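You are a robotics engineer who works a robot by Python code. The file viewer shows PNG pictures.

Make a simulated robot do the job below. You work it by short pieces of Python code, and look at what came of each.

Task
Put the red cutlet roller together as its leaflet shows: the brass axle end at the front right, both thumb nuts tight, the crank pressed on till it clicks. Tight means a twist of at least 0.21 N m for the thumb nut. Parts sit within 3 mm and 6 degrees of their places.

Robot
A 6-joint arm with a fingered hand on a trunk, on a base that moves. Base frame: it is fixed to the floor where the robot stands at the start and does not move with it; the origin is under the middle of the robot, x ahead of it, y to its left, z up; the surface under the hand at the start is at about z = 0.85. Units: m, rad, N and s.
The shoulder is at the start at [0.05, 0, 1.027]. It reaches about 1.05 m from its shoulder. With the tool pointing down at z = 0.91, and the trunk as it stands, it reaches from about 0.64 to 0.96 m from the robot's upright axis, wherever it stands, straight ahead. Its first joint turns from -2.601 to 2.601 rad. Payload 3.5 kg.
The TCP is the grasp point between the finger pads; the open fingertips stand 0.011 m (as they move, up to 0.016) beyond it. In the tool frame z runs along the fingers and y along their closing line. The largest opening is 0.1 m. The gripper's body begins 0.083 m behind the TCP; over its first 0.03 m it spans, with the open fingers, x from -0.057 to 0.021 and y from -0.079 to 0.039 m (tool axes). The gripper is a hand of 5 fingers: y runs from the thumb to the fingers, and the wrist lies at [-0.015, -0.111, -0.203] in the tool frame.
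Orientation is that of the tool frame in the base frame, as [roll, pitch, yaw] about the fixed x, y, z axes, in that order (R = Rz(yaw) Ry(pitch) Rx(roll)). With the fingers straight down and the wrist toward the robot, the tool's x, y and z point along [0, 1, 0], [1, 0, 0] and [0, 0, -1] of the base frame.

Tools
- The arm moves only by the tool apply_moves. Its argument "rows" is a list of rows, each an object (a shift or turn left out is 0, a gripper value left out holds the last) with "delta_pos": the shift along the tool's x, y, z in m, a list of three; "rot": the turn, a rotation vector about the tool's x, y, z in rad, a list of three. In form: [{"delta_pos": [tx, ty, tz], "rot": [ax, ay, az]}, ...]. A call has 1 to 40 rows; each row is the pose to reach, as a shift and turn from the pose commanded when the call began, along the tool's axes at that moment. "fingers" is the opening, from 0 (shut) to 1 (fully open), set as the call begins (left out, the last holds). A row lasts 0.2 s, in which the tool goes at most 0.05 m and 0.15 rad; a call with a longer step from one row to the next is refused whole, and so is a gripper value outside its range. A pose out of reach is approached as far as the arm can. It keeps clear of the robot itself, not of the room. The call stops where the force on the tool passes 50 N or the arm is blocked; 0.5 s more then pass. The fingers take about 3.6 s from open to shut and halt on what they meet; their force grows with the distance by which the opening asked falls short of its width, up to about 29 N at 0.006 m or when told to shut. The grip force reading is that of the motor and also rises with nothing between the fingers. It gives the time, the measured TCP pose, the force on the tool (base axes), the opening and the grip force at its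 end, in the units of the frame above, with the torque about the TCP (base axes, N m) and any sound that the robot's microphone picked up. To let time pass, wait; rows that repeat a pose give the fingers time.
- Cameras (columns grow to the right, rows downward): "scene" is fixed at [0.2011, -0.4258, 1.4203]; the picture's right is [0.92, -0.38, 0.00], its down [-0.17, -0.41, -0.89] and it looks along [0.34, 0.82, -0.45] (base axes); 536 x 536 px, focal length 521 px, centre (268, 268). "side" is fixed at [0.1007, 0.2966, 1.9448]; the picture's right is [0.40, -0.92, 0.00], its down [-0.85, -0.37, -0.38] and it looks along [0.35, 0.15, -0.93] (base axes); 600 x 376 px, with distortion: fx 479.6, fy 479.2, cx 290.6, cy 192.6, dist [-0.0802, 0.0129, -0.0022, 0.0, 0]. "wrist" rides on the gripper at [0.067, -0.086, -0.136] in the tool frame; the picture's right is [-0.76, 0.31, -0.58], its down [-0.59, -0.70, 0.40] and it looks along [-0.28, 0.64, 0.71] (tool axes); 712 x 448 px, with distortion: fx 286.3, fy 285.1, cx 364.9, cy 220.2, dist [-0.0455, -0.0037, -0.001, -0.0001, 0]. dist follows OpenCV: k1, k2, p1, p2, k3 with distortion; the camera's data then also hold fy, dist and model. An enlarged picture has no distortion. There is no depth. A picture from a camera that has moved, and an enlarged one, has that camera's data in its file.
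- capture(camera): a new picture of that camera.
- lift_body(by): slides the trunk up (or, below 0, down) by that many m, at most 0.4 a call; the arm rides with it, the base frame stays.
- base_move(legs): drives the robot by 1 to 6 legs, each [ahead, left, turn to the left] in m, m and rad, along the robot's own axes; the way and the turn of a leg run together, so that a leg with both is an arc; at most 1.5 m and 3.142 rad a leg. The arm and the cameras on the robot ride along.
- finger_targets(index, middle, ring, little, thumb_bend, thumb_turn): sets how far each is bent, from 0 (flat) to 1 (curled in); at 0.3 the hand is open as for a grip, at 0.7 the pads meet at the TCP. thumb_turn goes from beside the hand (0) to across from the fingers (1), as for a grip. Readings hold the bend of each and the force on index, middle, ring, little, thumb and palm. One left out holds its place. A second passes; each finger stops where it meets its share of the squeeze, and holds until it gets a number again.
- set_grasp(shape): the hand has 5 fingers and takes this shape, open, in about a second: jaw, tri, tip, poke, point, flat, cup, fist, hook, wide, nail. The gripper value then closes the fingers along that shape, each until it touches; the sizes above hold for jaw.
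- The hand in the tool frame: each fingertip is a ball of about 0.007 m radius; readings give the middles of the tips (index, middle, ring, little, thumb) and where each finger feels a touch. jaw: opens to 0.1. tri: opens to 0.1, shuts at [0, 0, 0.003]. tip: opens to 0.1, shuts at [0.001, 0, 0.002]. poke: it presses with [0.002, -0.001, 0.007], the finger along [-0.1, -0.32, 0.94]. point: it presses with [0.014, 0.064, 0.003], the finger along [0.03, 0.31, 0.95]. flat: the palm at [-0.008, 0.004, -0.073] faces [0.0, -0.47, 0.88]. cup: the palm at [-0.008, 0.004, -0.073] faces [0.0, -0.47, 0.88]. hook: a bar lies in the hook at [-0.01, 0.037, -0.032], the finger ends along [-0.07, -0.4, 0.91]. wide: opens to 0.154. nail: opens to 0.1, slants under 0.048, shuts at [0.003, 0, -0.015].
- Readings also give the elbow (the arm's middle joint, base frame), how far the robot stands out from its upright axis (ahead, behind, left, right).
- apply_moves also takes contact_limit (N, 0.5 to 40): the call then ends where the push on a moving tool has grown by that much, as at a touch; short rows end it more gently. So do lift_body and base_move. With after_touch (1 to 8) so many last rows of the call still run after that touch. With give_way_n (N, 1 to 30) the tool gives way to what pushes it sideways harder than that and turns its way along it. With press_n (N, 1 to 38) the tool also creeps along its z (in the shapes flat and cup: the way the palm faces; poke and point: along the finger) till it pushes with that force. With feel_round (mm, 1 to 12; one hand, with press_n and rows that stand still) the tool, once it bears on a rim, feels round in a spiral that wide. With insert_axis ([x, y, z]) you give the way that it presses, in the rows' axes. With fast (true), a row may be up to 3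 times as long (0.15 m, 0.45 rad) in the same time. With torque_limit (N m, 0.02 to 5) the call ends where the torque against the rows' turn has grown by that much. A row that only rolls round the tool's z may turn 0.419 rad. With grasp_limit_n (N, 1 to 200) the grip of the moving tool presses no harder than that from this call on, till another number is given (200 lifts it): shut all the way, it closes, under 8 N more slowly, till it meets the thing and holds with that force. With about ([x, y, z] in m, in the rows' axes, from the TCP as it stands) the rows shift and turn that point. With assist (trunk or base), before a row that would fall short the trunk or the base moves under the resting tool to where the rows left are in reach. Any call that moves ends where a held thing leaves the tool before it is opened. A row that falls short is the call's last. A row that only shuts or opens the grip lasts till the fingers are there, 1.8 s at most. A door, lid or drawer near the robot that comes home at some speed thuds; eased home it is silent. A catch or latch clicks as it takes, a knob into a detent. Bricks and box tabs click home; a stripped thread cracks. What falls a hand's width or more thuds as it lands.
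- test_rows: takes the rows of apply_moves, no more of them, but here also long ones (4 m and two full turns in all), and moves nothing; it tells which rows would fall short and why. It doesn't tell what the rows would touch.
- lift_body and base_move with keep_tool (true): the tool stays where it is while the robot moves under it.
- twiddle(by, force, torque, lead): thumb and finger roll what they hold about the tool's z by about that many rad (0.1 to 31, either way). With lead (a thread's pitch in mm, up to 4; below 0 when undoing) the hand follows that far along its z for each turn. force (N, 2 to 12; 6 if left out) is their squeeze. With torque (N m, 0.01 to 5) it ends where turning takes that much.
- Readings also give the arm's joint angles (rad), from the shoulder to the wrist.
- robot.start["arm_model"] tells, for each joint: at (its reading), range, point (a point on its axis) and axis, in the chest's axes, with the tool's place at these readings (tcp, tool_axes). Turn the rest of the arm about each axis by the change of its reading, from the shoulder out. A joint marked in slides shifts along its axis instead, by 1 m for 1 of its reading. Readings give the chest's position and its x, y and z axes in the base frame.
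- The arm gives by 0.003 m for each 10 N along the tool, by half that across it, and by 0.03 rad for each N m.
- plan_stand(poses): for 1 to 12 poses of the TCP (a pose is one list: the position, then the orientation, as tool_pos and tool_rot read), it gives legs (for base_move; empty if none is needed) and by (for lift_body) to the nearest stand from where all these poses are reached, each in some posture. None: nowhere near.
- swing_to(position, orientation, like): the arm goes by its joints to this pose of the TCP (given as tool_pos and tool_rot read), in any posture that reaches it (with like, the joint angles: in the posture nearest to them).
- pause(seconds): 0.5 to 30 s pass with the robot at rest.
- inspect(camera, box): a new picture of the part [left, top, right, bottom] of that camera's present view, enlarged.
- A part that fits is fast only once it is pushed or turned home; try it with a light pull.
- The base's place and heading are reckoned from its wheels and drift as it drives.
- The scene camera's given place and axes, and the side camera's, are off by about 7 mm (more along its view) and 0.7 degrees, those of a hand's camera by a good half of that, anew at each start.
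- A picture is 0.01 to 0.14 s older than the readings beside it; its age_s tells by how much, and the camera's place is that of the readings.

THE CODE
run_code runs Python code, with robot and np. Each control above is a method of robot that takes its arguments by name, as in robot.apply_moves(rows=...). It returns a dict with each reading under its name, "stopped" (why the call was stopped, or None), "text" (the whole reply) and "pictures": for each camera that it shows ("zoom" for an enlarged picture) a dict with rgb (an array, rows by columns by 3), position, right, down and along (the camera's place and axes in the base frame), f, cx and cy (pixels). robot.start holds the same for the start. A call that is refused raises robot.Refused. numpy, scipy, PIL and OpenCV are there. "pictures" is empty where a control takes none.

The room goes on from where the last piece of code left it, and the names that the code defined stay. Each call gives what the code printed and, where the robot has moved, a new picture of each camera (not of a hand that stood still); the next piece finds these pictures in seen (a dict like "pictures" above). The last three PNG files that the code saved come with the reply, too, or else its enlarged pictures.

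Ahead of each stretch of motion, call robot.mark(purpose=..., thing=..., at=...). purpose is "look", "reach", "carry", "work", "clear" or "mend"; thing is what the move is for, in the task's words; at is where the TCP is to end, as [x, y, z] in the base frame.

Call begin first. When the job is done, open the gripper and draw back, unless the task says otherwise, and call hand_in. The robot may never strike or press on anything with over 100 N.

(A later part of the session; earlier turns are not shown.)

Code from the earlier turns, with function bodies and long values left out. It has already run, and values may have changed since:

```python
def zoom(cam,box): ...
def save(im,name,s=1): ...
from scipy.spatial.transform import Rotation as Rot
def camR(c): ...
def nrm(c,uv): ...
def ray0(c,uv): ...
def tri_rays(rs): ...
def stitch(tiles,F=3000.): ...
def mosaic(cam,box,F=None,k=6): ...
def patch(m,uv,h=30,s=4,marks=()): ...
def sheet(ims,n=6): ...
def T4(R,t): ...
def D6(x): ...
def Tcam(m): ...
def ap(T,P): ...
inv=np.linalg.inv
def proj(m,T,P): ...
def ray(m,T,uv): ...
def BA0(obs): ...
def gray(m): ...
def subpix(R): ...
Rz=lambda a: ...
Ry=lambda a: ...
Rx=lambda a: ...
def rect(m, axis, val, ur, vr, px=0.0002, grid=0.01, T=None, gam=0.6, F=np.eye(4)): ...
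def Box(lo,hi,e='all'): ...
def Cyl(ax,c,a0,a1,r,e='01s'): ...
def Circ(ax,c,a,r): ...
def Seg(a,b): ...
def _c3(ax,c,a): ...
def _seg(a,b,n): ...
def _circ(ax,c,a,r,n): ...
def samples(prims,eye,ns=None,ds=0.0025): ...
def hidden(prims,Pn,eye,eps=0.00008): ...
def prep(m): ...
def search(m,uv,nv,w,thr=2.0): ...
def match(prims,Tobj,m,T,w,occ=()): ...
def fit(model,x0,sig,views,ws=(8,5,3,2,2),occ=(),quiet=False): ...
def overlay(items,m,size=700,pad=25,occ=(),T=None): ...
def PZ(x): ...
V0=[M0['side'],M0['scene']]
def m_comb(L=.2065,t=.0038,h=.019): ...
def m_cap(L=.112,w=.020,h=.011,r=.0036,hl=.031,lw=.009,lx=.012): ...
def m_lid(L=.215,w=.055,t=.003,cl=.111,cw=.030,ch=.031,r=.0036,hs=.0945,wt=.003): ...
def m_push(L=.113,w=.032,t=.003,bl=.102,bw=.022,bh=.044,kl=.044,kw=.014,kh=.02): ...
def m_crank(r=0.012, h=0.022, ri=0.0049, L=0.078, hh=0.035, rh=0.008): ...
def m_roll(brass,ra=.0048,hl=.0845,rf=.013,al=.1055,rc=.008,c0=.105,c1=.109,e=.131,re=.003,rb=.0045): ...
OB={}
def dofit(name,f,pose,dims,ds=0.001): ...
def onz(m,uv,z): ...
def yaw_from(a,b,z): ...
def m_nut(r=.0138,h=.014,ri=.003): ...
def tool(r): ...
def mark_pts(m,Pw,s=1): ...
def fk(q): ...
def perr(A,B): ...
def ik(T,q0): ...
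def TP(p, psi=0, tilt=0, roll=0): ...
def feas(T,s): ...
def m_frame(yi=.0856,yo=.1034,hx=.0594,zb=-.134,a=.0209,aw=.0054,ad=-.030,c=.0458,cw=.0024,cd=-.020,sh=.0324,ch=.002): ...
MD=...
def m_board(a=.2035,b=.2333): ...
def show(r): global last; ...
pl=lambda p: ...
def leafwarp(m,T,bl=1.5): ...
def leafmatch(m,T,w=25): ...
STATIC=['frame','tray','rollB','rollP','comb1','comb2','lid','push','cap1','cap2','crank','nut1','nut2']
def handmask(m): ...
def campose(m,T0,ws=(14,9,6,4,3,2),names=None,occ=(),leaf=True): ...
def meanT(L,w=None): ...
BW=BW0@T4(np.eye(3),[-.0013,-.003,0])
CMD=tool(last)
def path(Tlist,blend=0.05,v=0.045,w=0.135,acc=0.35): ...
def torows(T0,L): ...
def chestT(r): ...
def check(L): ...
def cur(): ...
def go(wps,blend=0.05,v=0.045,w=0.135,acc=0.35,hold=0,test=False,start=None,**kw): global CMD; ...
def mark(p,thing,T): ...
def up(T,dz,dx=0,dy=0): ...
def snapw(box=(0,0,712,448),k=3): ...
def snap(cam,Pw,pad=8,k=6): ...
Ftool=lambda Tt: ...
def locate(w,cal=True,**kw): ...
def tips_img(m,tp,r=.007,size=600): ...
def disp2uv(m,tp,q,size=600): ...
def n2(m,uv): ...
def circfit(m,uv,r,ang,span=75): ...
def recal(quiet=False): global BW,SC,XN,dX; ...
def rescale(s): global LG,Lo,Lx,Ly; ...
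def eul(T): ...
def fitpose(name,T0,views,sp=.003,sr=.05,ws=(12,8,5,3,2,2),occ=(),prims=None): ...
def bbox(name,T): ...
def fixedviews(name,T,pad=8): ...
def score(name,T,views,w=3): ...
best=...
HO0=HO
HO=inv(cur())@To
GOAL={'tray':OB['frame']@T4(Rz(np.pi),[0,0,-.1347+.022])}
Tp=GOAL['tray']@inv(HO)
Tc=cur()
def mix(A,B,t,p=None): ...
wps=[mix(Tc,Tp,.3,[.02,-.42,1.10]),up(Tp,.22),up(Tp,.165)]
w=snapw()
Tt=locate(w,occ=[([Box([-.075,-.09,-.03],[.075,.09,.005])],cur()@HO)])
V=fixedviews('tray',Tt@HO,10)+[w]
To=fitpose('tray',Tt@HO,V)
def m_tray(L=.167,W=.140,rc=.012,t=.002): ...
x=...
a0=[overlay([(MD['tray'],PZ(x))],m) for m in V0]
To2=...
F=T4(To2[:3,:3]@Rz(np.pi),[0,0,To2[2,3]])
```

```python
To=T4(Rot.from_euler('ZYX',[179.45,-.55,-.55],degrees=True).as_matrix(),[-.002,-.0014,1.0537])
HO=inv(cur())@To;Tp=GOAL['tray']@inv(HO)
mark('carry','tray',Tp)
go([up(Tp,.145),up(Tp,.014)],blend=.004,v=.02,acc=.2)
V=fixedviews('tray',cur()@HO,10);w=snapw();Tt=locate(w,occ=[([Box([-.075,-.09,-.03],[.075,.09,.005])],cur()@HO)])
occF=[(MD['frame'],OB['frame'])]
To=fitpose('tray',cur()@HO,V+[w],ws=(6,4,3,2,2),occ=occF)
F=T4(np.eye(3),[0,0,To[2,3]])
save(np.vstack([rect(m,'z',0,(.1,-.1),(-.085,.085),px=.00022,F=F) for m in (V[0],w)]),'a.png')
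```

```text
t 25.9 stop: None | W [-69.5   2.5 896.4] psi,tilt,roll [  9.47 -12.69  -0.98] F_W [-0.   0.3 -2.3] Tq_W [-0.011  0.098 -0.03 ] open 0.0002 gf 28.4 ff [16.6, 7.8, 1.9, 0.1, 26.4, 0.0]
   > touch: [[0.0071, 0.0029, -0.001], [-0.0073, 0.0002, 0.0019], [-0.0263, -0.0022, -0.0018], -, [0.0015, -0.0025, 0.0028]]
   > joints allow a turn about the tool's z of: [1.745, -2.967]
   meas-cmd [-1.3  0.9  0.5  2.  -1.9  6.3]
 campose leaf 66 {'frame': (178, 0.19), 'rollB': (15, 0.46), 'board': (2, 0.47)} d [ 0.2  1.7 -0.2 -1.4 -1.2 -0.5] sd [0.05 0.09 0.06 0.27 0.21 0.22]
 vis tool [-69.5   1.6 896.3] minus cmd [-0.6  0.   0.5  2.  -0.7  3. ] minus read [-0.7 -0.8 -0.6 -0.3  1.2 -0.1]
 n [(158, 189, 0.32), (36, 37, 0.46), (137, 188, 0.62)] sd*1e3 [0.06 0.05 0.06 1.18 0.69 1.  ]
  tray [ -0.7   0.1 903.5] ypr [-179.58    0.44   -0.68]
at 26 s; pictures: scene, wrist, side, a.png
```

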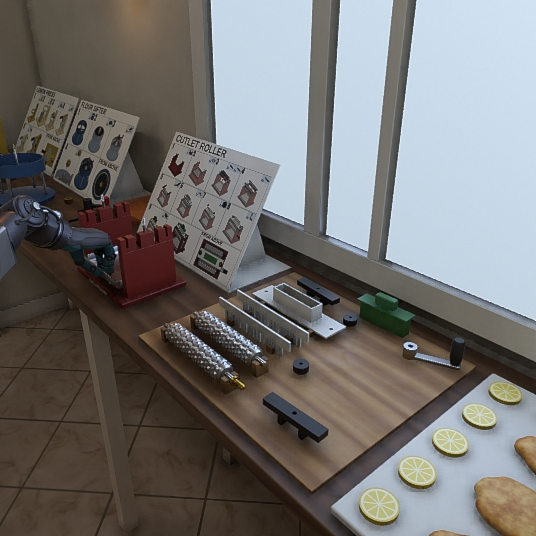

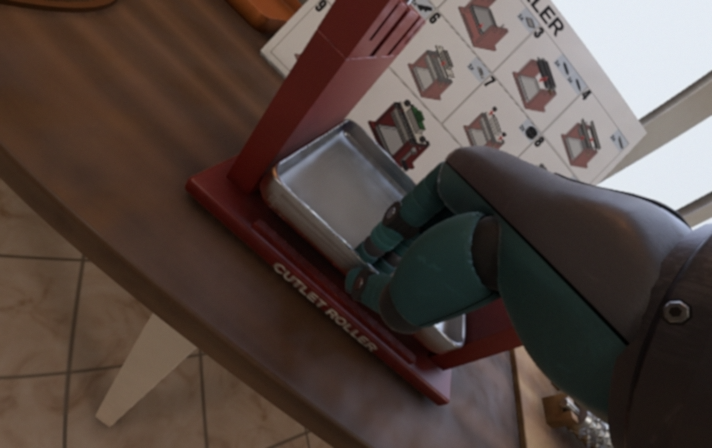

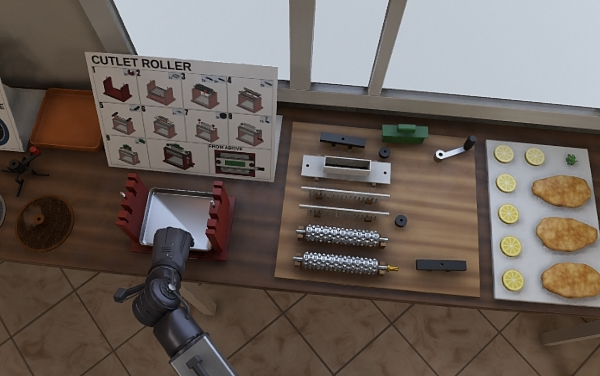

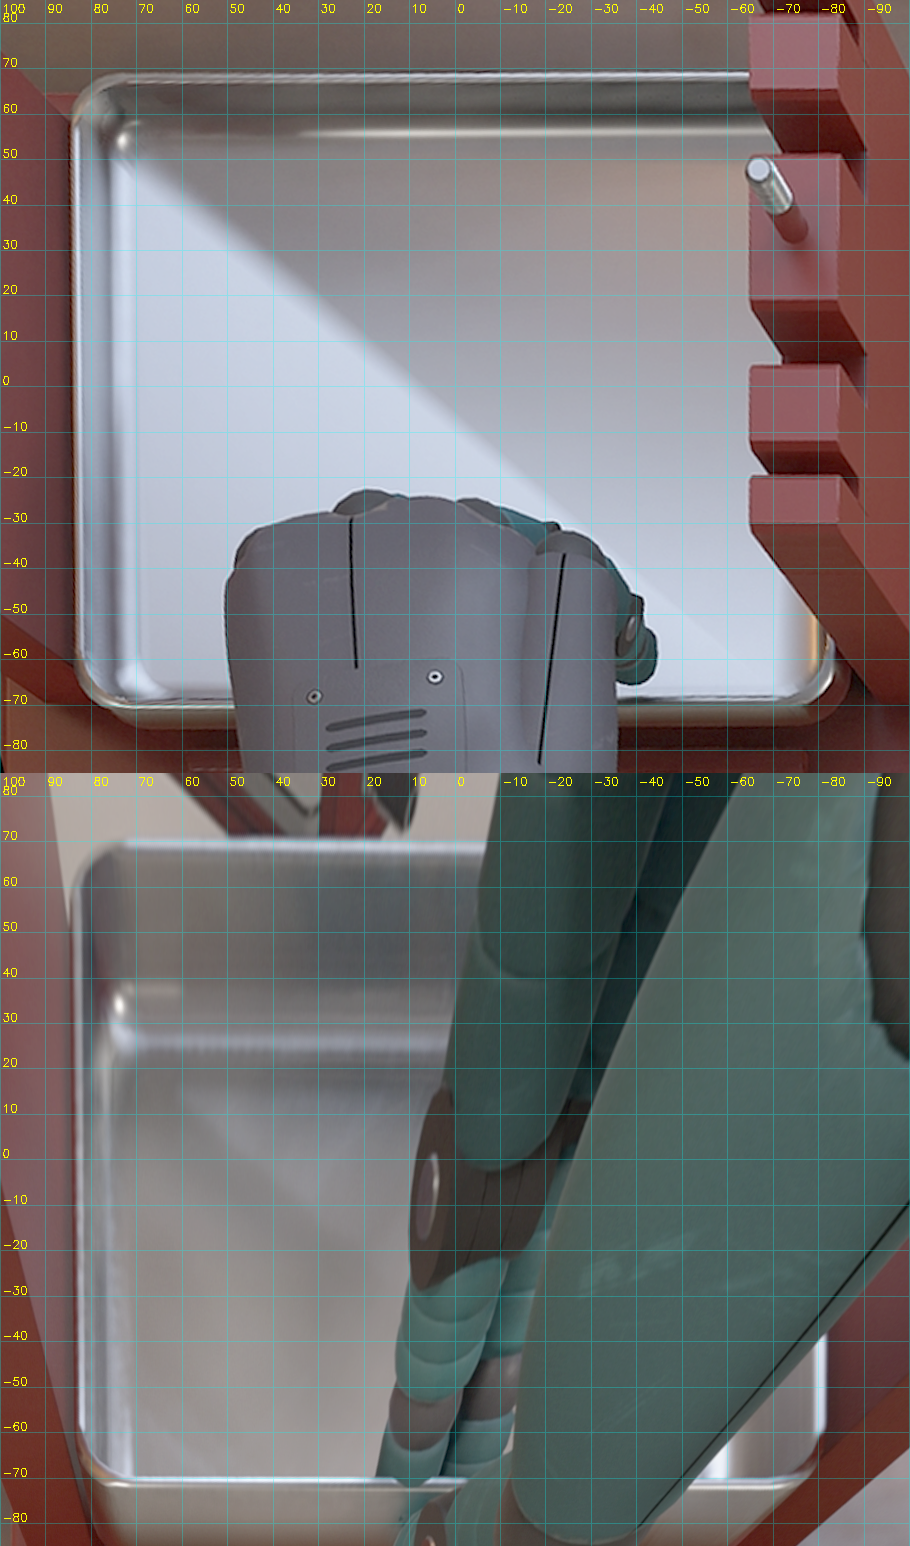

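```python
Tn=T4(Rz(np.radians(-.4))@cur()[:3,:3],cur()[:3,3]+[.0005,0,-.0165])
go([Tn],v=.004,contact_limit=3.5)
V=fixedviews('tray',GOAL['tray'],10)
To=fitpose('tray',cur()@HO,V,ws=(6,4,3,2,2),occ=occF);print(GOAL['tray'][:3,3])
w=snapw((150,100,520,420));save(w,'a.png')
```

```text
t 27.5 stop: stopped in row 6: the force on the tool changed by as much as was asked; the commanded pose now lies on the row's line, as far along as the tool got | W [-69.1   1.7 885.2] psi,tilt,roll [  8.82 -12.49  -0.99] F_W [-0.2 -0.  -0.5] Tq_W [ 0.018  0.12  -0.02 ] open 0.0002 gf 29.5 ff [16.5, 8.2, 1.9, 0.0, 27.5, 0.0]
   > touch: [[0.0072, 0.003, -0.0004], [-0.0084, -0.0009, 0.003], [-0.0257, -0.0025, -0.0024], -, [0.0011, -0.0027, 0.0044]]
   > joints allow a turn about the tool's z of: [1.745, -2.967]
   > stopped in row 6: the force on the tool changed by as much as was asked; the commanded pose now lies on the row's line, as far along as the tool got
   meas-cmd [-0.7  0.1  5.9  0.5  2.  -0.9]
 n [(155, 187, 0.16), (40, 42, 1.19)] sd*1e3 [0.15 0.12 0.34 3.9  1.94 1.62]
  tray [ -0.3  -0.9 892.7] ypr [179.86   0.06  -0.73]
[-0.0003 -0.      0.8887]
at 28 s; pictures: scene, wrist, side, a.png
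```

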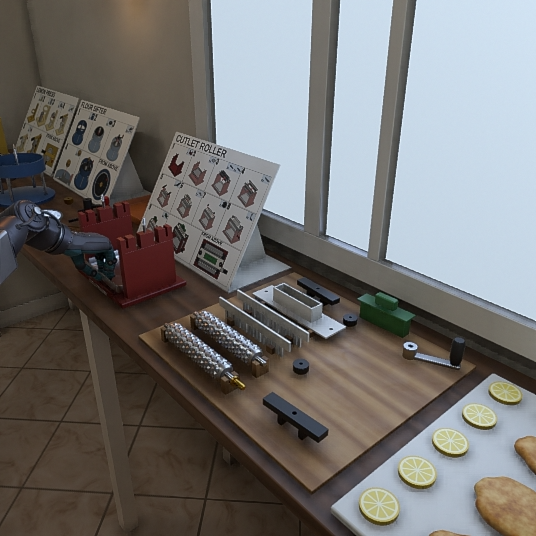

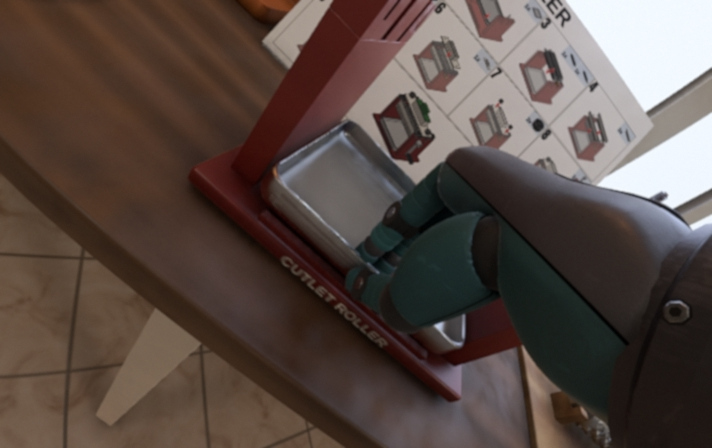

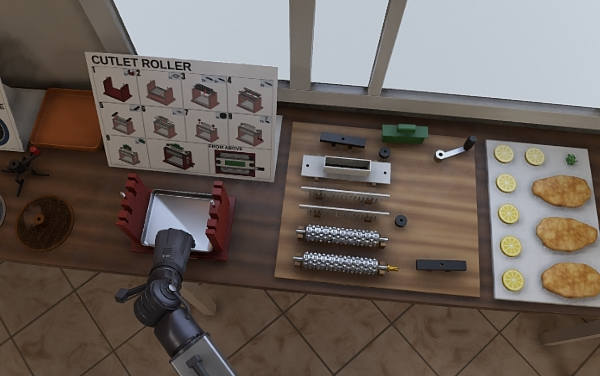

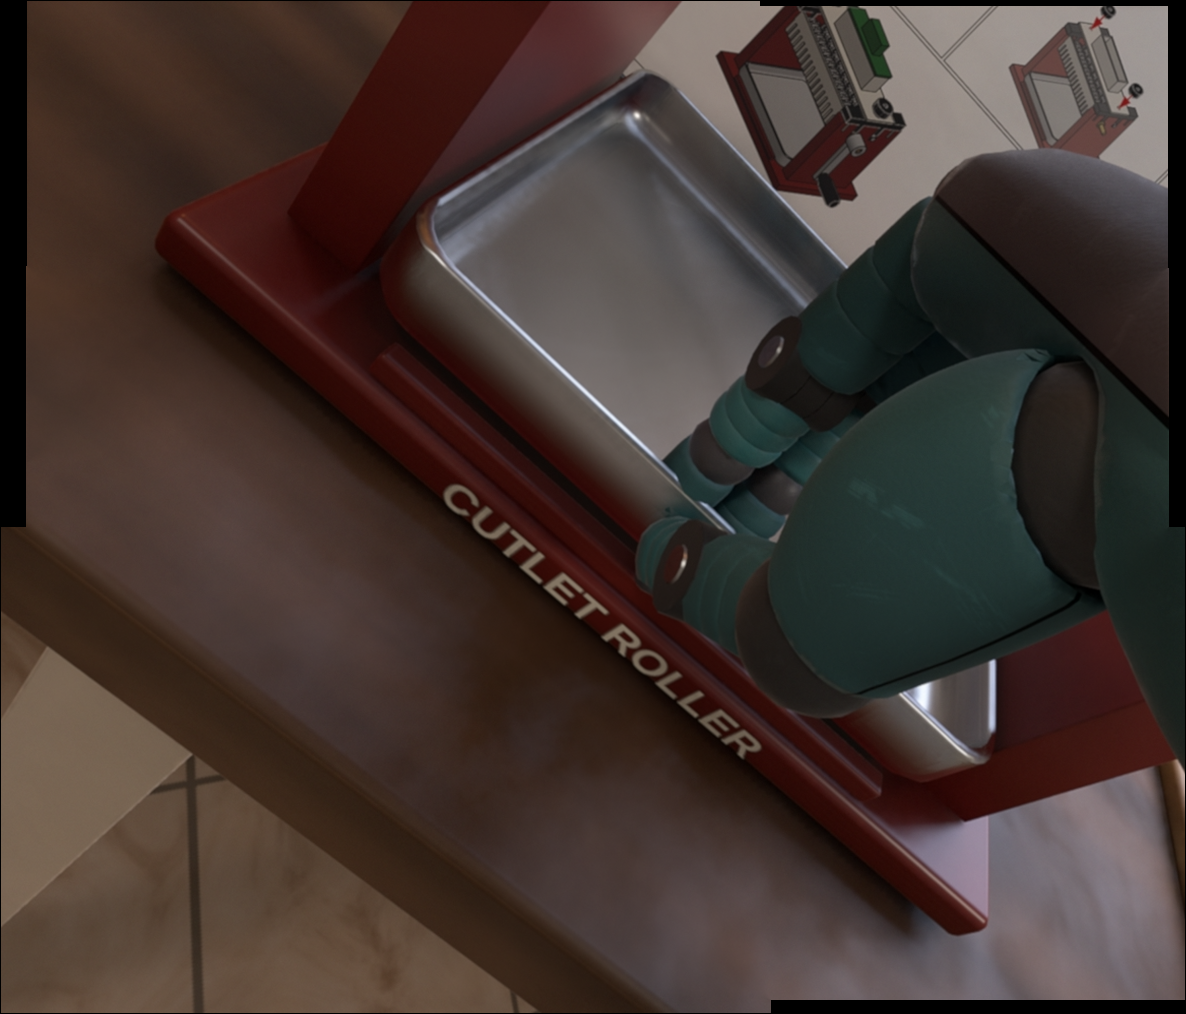

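```python
Tc=cur()
Tr=TP([-.10,-.03,1.06],0,0)
mark('clear','tray',Tr)
go([up(Tc,.002)],hold=1,fingers=.15)
V=fixedviews('tray',GOAL['tray'],10)
To=fitpose('tray',GOAL['tray'],V,ws=(6,4,3,2,2),occ=occF)
go([up(Tc,.05,-.002),Tr],blend=.025)
V=fixedviews('tray',GOAL['tray'],10);w=snapw();OB['tray']=GOAL['tray'];Tt=locate(w,occ=[(MD['tray'],GOAL['tray'])])
To=fitpose('tray',GOAL['tray'],V+[w],ws=(6,4,3,2,2),occ=occF)
save(sheet([overlay([(MD['tray'],To)],m,occ=occF,pad=60) for m in V+[w]],2),'a.png')
```

```text
t 28.4 stop: None | W [-68.9   1.6 886.6] psi,tilt,roll [  8.83 -12.61  -0.99] F_W [0.  0.1 0.1] Tq_W [ 0.012  0.038 -0.01 ] open 0.0053 gf 0.0 ff [0.0, 0.1, 0.0, 0.0, 0.5, 0.0]
   > touch: [-, -, -, -, [0.0008, -0.0032, 0.0044]]
   > joints allow a turn about the tool's z of: [1.745, -2.967]
   meas-cmd [ 0.2 -0.1 -0.6  0.3 -2.   0. ]
 n [(157, 187, 0.22), (52, 55, 0.81)] sd*1e3 [0.13 0.12 0.31 3.8  1.76 1.59]
  tray [ -0.8   0.4 889.4] ypr [-179.57   -0.48   -0.17]
t 30.6 stop: None | W [-100.1  -29.3 1061.2] psi,tilt,roll [ 0.19 -0.17 -0.46] F_W [ 0.1 -0.3 -0.8] Tq_W [-0.006 -0.019  0.   ] open 0.0133 gf 0.0 ff [0.0, 0.0, 0.1, 0.0, 0.0, 0.0]
   > joints allow a turn about the tool's z of: [0.873, -1.571]
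   meas-cmd [-0.1  0.7  1.2 -8.  -3.   3.3]
 campose leaf 103 {'frame': (354, 0.35), 'rollB': (65, 0.35), 'rollP': (51, 0.41), 'comb1': (36, 0.31), 'comb2': (6, 0.19), 'cap1': (11, 0.35), 'board': (33, 0.3)} d [-0.2 -0.3  0.2 -0.1 -0.1 -1.1] sd [0.14 0.13 0.06 0.29 0.34 0.16]
 vis tool [-100.1  -29.1 1061.2] minus cmd [-0.   0.5  0.6 -3.6 -0.3  2.3] minus read [ 0.1  0.2 -0.1 -0.5  0.3  0.6]
 n [(139, 187, 1.03), (102, 107, 1.19), (258, 258, 0.26)] sd*1e3 [0.06 0.06 0.09 1.55 1.06 1.  ]
  tray [ -0.2   1.  888.7] ypr [-179.75   -0.3     0.08]
at 31 s; pictures: scene, wrist, side, a.png
```

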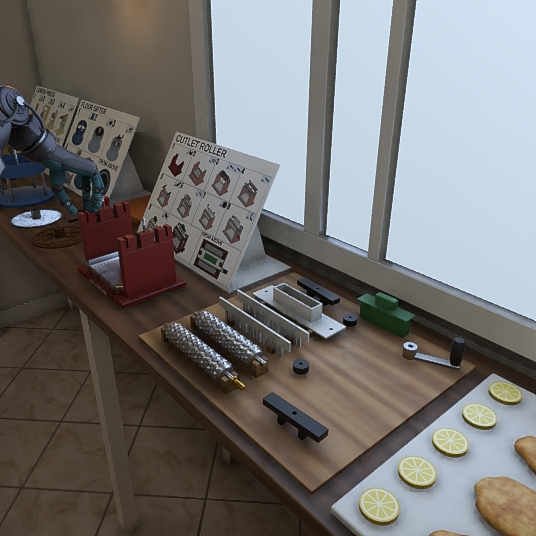

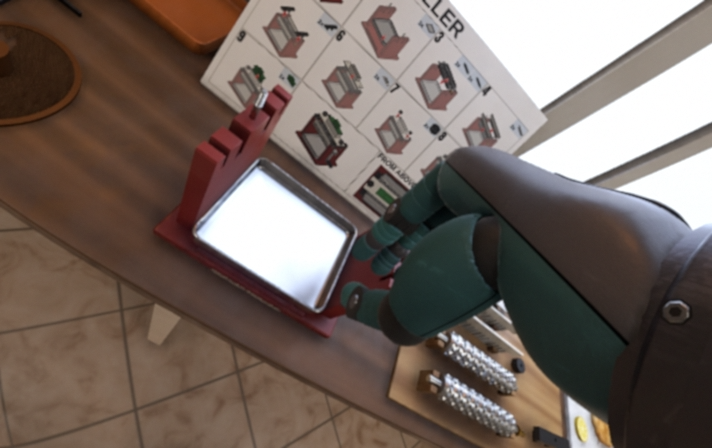

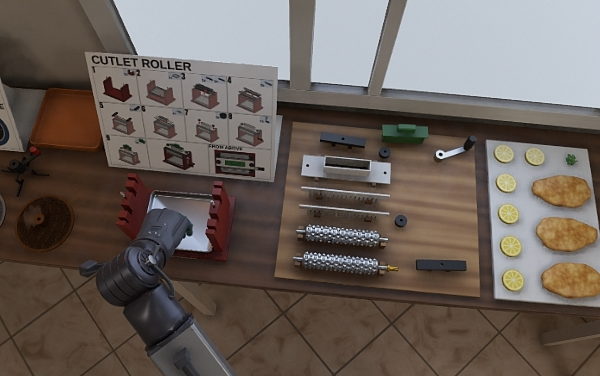

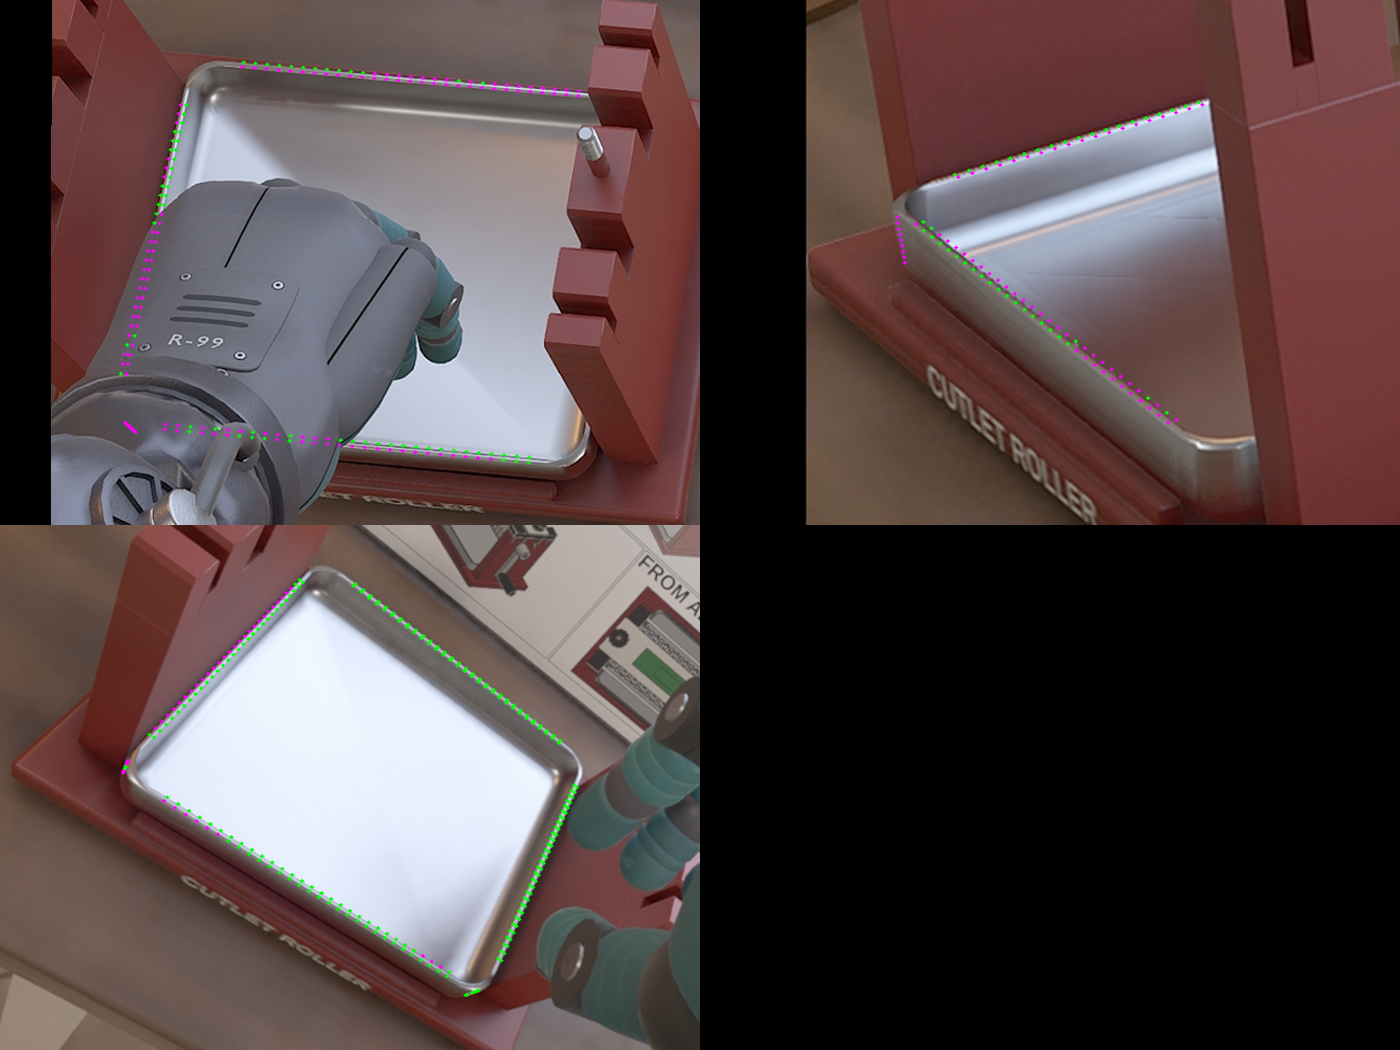

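```python
OB['tray']=To;STATIC.append('tray')
def go(wps,blend=0.05,v=0.045,w=0.135,acc=0.35,hold=0,pre=0,test=False,start=None,**kw):
    global CMD
    T0=cur() if start is None else start
    L=[T0]*pre+(path([T0]+list(wps),blend,v,w,acc) if len(wps) else []);L+=[L[-1] if L else T0]*hold
    rows=torows(T0,L)
    if test: check(L);print(robot.test_rows(rows=rows)['text'].split('fingertips')[0]);return
    r=robot.apply_moves(rows=rows,**kw);show(r)
    Tm=inv(BW)@tool(r);Te=L[-1]
    if r['stopped'] and "row's line" in r['stopped']:
        LL=[T0]+L;cand=[mix(a,b,t) for a,b in zip(LL[:-1],LL[1:]) for t in np.linspace(0,1,21)]
        Te=min(cand,key=lambda T:np.linalg.norm(perr(T,Tm)*[1,1,1,.05,.05,.05]));free=False
    else: free=r['stopped'] is not None
    e=perr(Tm,Te);print('   meas-cmd',np.round(e*1000,1))
    if free or any(k in kw for k in('press_n','give_way_n')) or np.linalg.norm(e[:3])>.004: Tn=mix(Te,Tm,.3 if np.linalg.norm(e[3:])<.015 else 1,Tm[:3,3])
    else: Tn=mix(Te,Tm,.2,(Te[:3,3]+Tm[:3,3])/2)
    CMD=BW@Tn
    return r
Gb=TP(OB['rollB'][:3,3],-.4,15)
mark('reach','brass-ended roller',Gb)
show(robot.set_grasp(shape='tri'));print(last['fingertips'],last['bend'])
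tp=ap(cur(),last['fingertips']);m=snap('scene',np.vstack([tp,ap(cur(),[0,0,-.1])]),12)
save(rect(m,'y',0.0,(-.11,.11),(-.05,.11),px=.00025,F=Ftool(cur())),'a.png')
```

```text
t 31.5 stop: None | W [-101.   -28.6 1060.4] psi,tilt,roll [ 0.19 -0.17 -0.46] F_W [-1.3  0.2 -0.1] Tq_W [-0.013 -0.006 -0.01 ] open 0.1001 gf 0.0 ff [0.0, 0.0, 0.0, 0.0, 0.0, 0.1]
[[0.0093, 0.0553, 0.0003], [-0.0084, 0.0552, 0.0038], [-0.0255, -0.0151, -0.036], [-0.0342, -0.015, -0.042], [0.0005, -0.0569, 0.0028]] [0.32, 0.31, 0.91, 0.92, 0.3, 0.99]
at 31 s; pictures: scene, wrist, side, a.png
```

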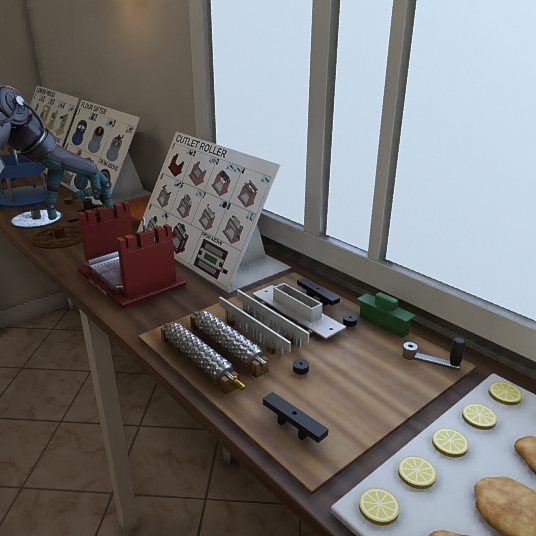

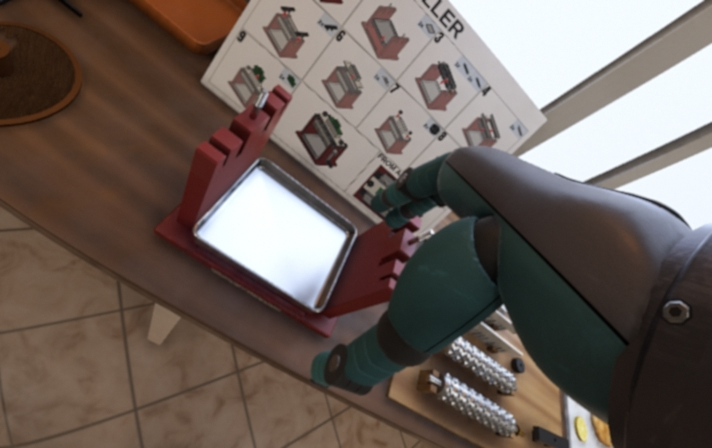

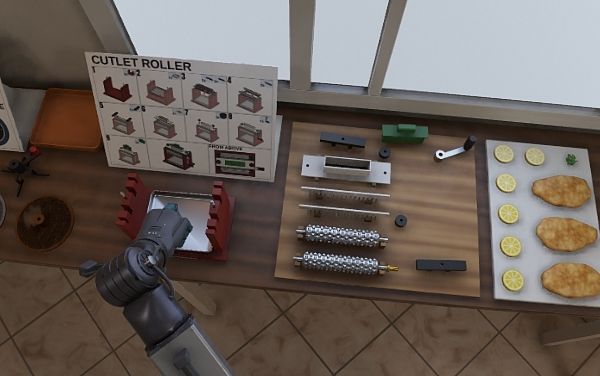

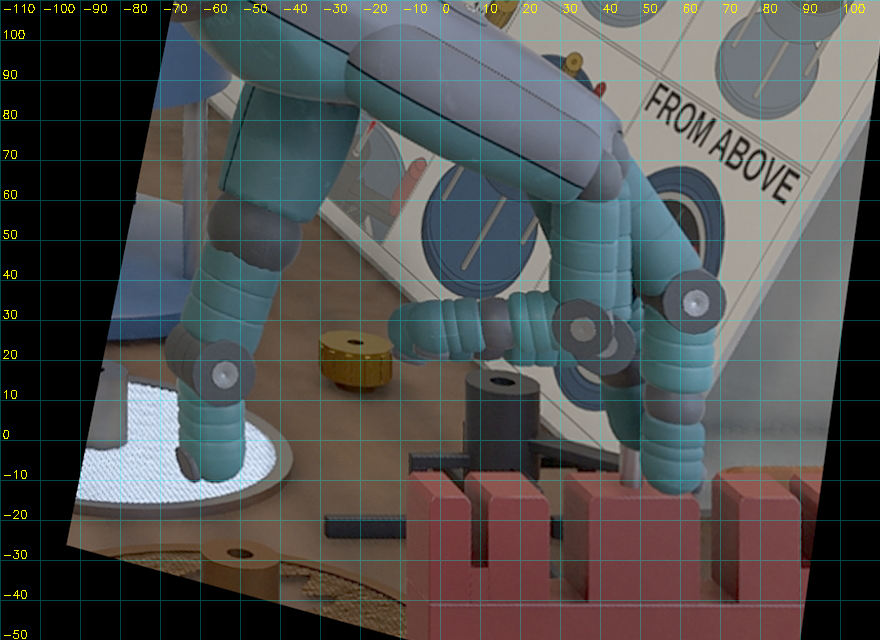

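```python
Gp=TP(OB['rollP'][:3,3]+[0,0,.001],-.4,1)
mark('reach','plain roller',Gp)
wps=[TP([-.06,-.22,1.06]),up(Gp,.11),up(Gp,.036)]
go(wps,blend=[.08,.04],test=True)
go(wps,blend=[.08,.04],fingers=.48)
print(last['fingertips'])
w=snapw();Tt=locate(w,leaf=False)
tp=ap(Tt,last['fingertips']);m=snap('scene',np.vstack([tp,ap(Tt,[0,0,-.07])]),22)
save(np.vstack([rect(m,'y',-0.008,(-.09,.09),(-.06,.07),px=.0002,F=Ftool(Tt)),rect(w,'y',0.009,(-.09,.09),(-.06,.07),px=.0002,F=Ftool(Tt))]),'a.png')
```

```text
rows 12 q end [-0.3962  1.7634  0.      0.0356 -0.059  -1.1367  0.0982] margin [1.5062 0.3964 0.0356 2.4359 0.5286 2.3273]
every row is in reach

t 34.4 stop: None | W [  -1.  -372.6  921.3] psi,tilt,roll [-0.44  1.1  -0.06] F_W [0.4 0.6 0.6] Tq_W [ 0.016  0.016 -0.01 ] open 0.0498 gf 0.1 ff [0.1, 0.0, 0.0, 0.0, 0.0, 0.1]
   > joints allow a turn about the tool's z of: [1.745, -1.047]
   meas-cmd [-0.4  1.2 -0.4 -1.1  1.8 -0.7]
[[0.009, 0.0307, 0.0039], [-0.0095, 0.0306, 0.0032], [-0.0244, -0.0161, -0.0405], [-0.0338, -0.0165, -0.0489], [-0.0005, -0.032, 0.0019]]
 campose leaf 0 {'frame': (14, 0.34), 'rollB': (72, 0.65), 'rollP': (52, 0.56), 'comb1': (56, 0.16), 'comb2': (62, 0.2), 'lid': (231, 0.26), 'push': (20, 0.3), 'cap1': (100, 0.57), 'cap2': (103, 0.51), 'board': (44, 0.45)} d [-0.8 -0.7  0.2 -0.2  0.3  0.3] sd [0.08 0.07 0.04 0.26 0.26 0.19]
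 vis tool [  -0.3 -373.3  921.1] minus cmd [ 0.4 -0.2 -0.5 -2.2  0.3 -0.8] minus read [ 0.1  0.7 -0.3 -0.  -0.  -0.4]
at 34 s; pictures: scene, wrist, side, a.png
```

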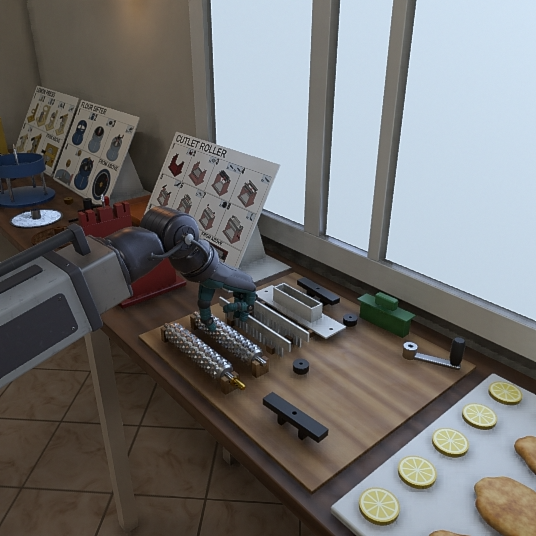

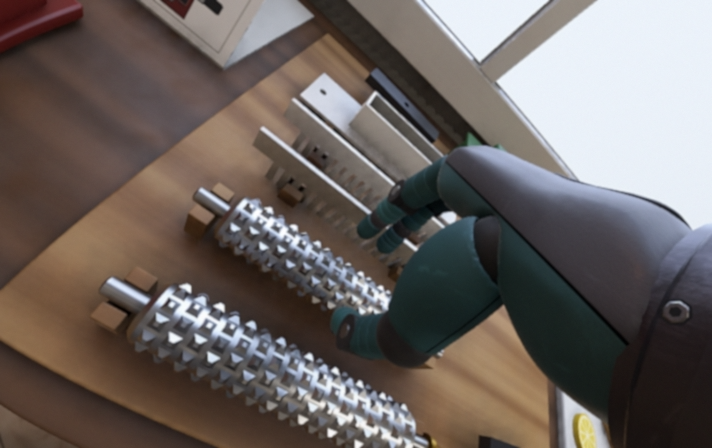

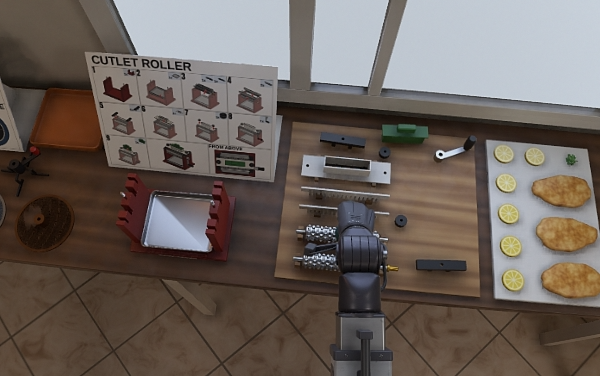

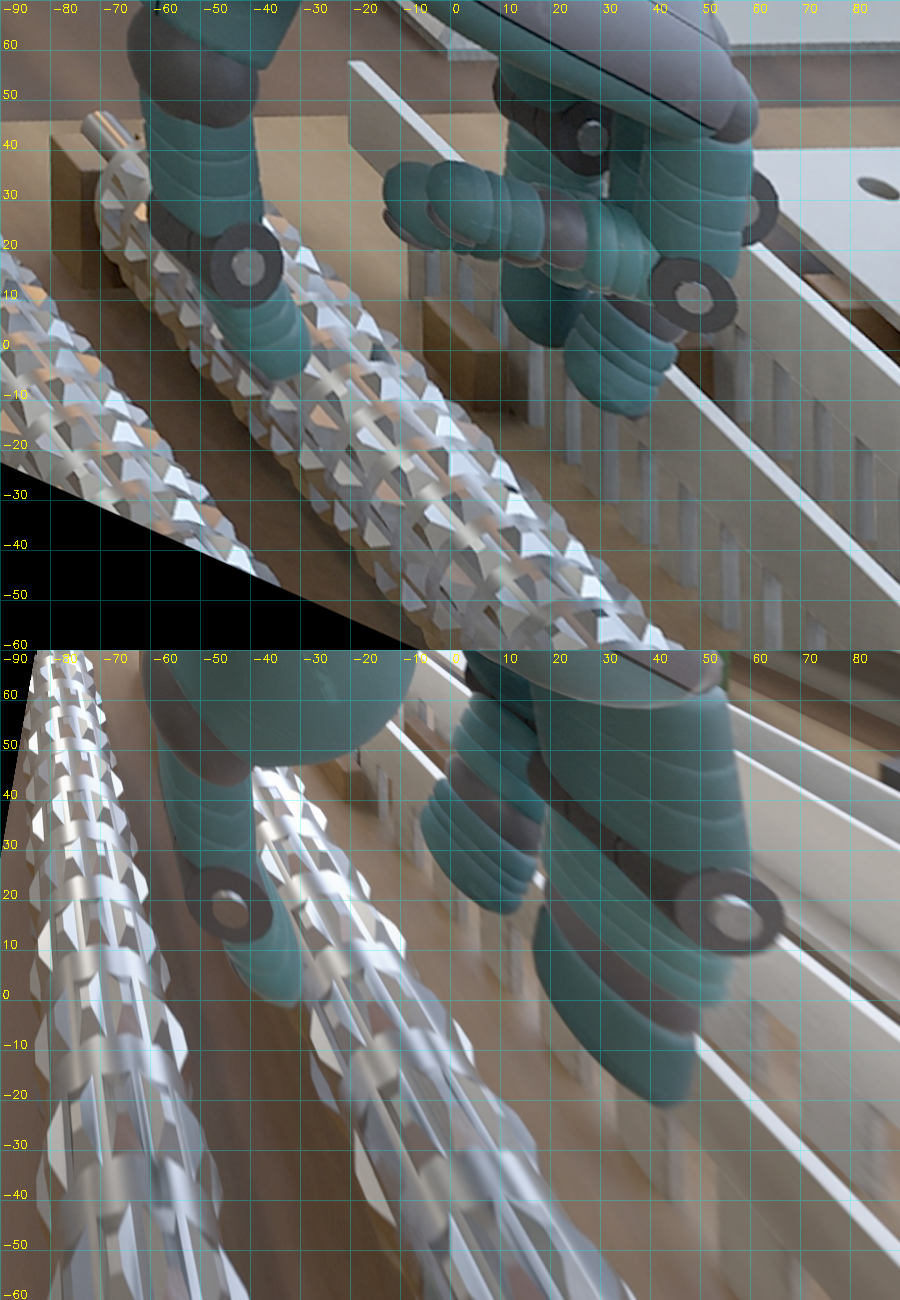

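```python
go([up(Gp,0,.0005)],v=.02,contact_limit=5)
go([],hold=1,fingers=.2)
print(last['fingertips'])
STATIC.remove('rollP')
V=fixedviews('rollP',OB['rollP']);To=fitpose('rollP',OB['rollP'],V,sr=[.02,.0001,.02],ws=(5,3,2,2));HO=inv(cur())@To
save(np.hstack([overlay([(MD['rollP'],To)],m,pad=40) for m in V]),'a.png')
```

```text
t 36.2 stop: None | W [   1.5 -373.6  884.5] psi,tilt,roll [-0.42  1.1  -0.06] F_W [-0.2  0.4  0.1] Tq_W [0.009 0.029 0.01 ] open 0.05 gf 0.1 ff [0.1, 0.0, 0.0, 0.0, 0.1, 0.1]
   > joints allow a turn about the tool's z of: [1.92, -1.222]
   meas-cmd [ 1.6  0.2 -1.1 -1.   1.7 -0.3]
t 37.5 stop: None | W [   1.3 -373.4  884.3] psi,tilt,roll [-0.42  0.98 -0.06] F_W [0.1 0.3 0.3] Tq_W [ 0.    -0.032  0.03 ] open 0.0244 gf 28.4 ff [14.4, 13.8, 0.0, 0.0, 27.8, 0.1]
   > mean force: [0.19, 0.43, 0.22]
   > touch: [[0.0074, 0.0173, 0.0042], [-0.0095, 0.0169, 0.004], -, -, [0.0002, -0.018, 0.0028]]
   > joints allow a turn about the tool's z of: [1.92, -1.222]
   meas-cmd [ 0.6  0.3 -0.8 -0.8 -0.6 -0.2]
[[0.0075, 0.0207, 0.0039], [-0.0108, 0.0207, 0.0041], [-0.0227, -0.0183, -0.0457], [-0.0323, -0.0169, -0.055], [-0.0002, -0.0224, 0.0035]]
 n [(94, 100, 0.44), (65, 75, 0.22)] sd*1e3 [0.09 0.06 0.14 1.41 0.1  0.94]
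  rollP [  -1.5 -374.   884.6] ypr [-0.37 -0.   -0.  ]
at 38 s; pictures: scene, wrist, side, a.png
```

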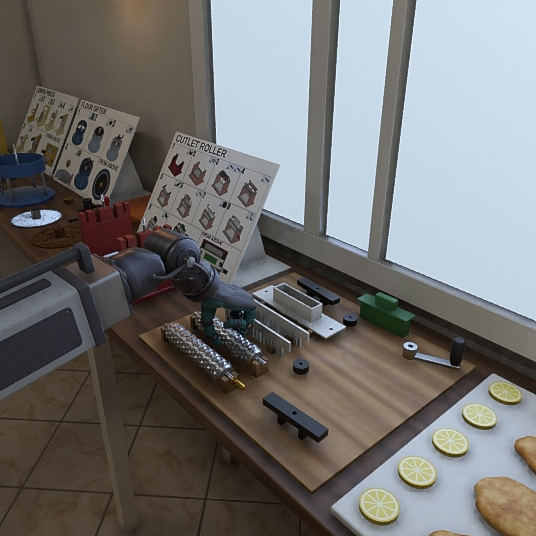

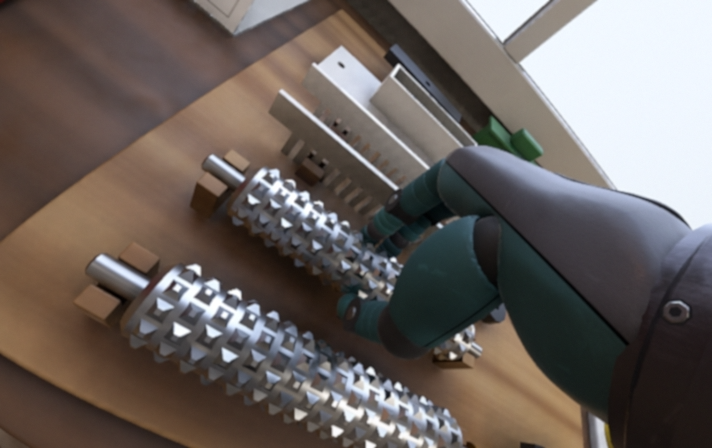

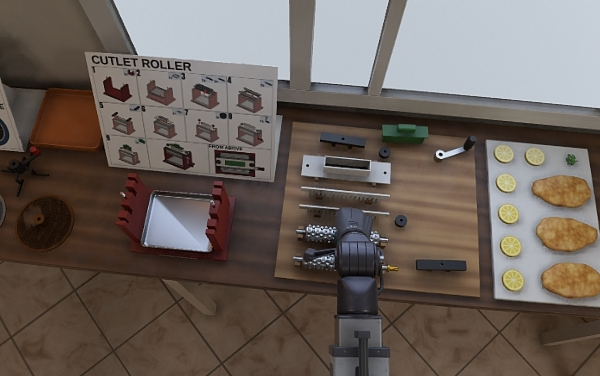

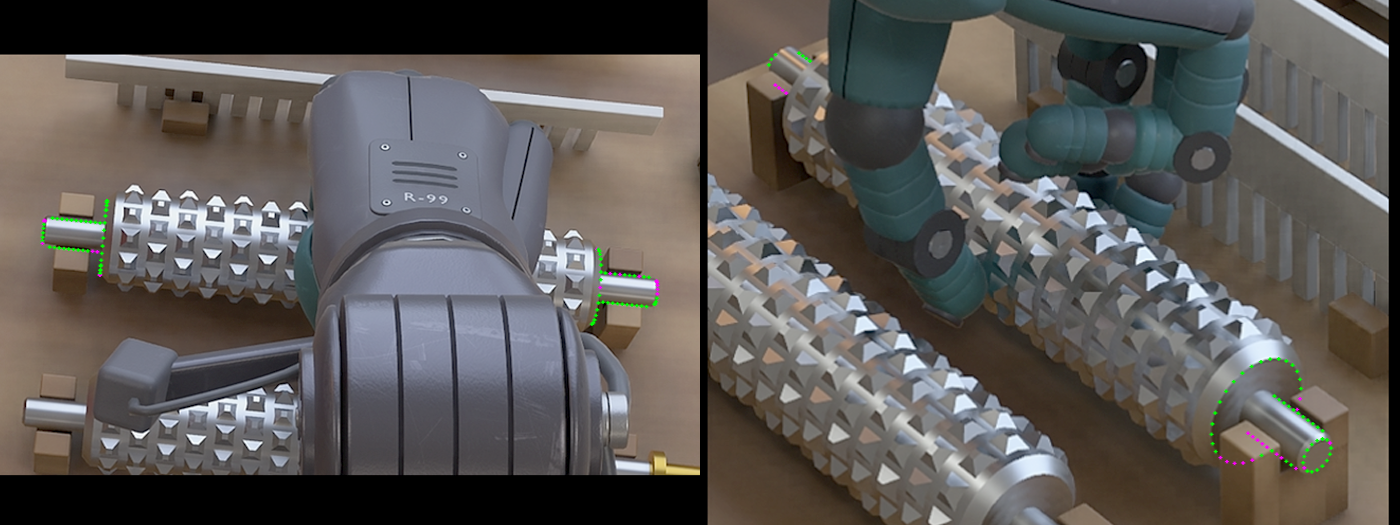

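```python
GOAL['rollP']=OB['frame']@T4(np.eye(3),[.021,0,-.025]);GOAL['rollB']=OB['frame']@T4(np.eye(3),[-.021,0,-.025])
Tp=GOAL['rollP']@inv(HO);Tc=cur()
mark('carry','plain roller',Tp)
go([up(Tc,.07),up(Tp,.115,0,-.22),up(Tp,.11),up(Tp,.052)],blend=[.04,.07,.03],acc=.25)
def held(name,HO,sr=.03,occ=(),pad=8,cams=('side','scene'),k=3,ws=(12,8,5,3,2,2)):
    global w,V,Tt
    w=snapw(k=k);Tt=locate(w,occ=[(MD[name],cur()@HO)])
    V=[snap(c,bbox(name,Tt@HO),pad) for c in cams]+[w]
    oc=[(MD[j],OB[j]) for j in STATIC]+list(occ)
    To=fitpose(name,Tt@HO,V,sr=sr,occ=oc,ws=ws)
    e=perr(To,GOAL[name]);print('  off goal mm',np.round(e[:3]*1000,1),'deg',np.round(np.degrees(e[3:]),2))
    save(sheet([overlay([(MD[name],To)],m,pad=50,occ=oc) for m in V],2),'a.png');return To
To=held('rollP',HO,sr=[.03,.0001,.03])
```

```text
t 41.1 stop: None | W [  23.7    0.7 1029.6] psi,tilt,roll [0.05 1.04 0.17] F_W [ 0.8  0.4 -2.7] Tq_W [ 0.019 -0.006 -0.01 ] open 0.0244 gf 21.3 ff [10.9, 10.5, 0.1, 0.0, 21.5, 0.0]
   > touch: [[0.0078, 0.0165, 0.0033], [-0.008, 0.0164, 0.0044], -, -, [0.0005, -0.0202, 0.003]]
   > joints allow a turn about the tool's z of: [1.222, -1.571]
   meas-cmd [0.5 0.3 1.1 3.2 0.3 1.1]
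 campose leaf 74 {'frame': (414, 0.55), 'comb1': (53, 0.56), 'comb2': (28, 0.37), 'lid': (28, 0.14), 'nut1': (14, 0.57), 'board': (4, 0.9), 'tray': (171, 1.07)} d [-0.4  1.6  0.6  1.2  2.  -0.2] sd [0.08 0.07 0.03 0.21 0.26 0.14]
 vis tool [  23.6   -0.1 1029.9] minus cmd [ 0.1 -0.5  0.9  3.5 -0.5  0.2] minus read [-0.5 -0.8 -1.  -1.1 -1.8  0.1]
 n [(95, 103, 0.67), (63, 64, 0.22), (56, 56, 0.48)] sd*1e3 [0.11 0.05 0.17 1.51 0.1  0.92]
  rollP [  21.7    0.1 1028.9] ypr [-0.18 -0.02  0.22]
  off goal mm [ 1.   0.2 52.5] deg [ 0.21 -0.03 -0.2 ]
at 41 s; pictures: scene, wrist, side, a.png
```

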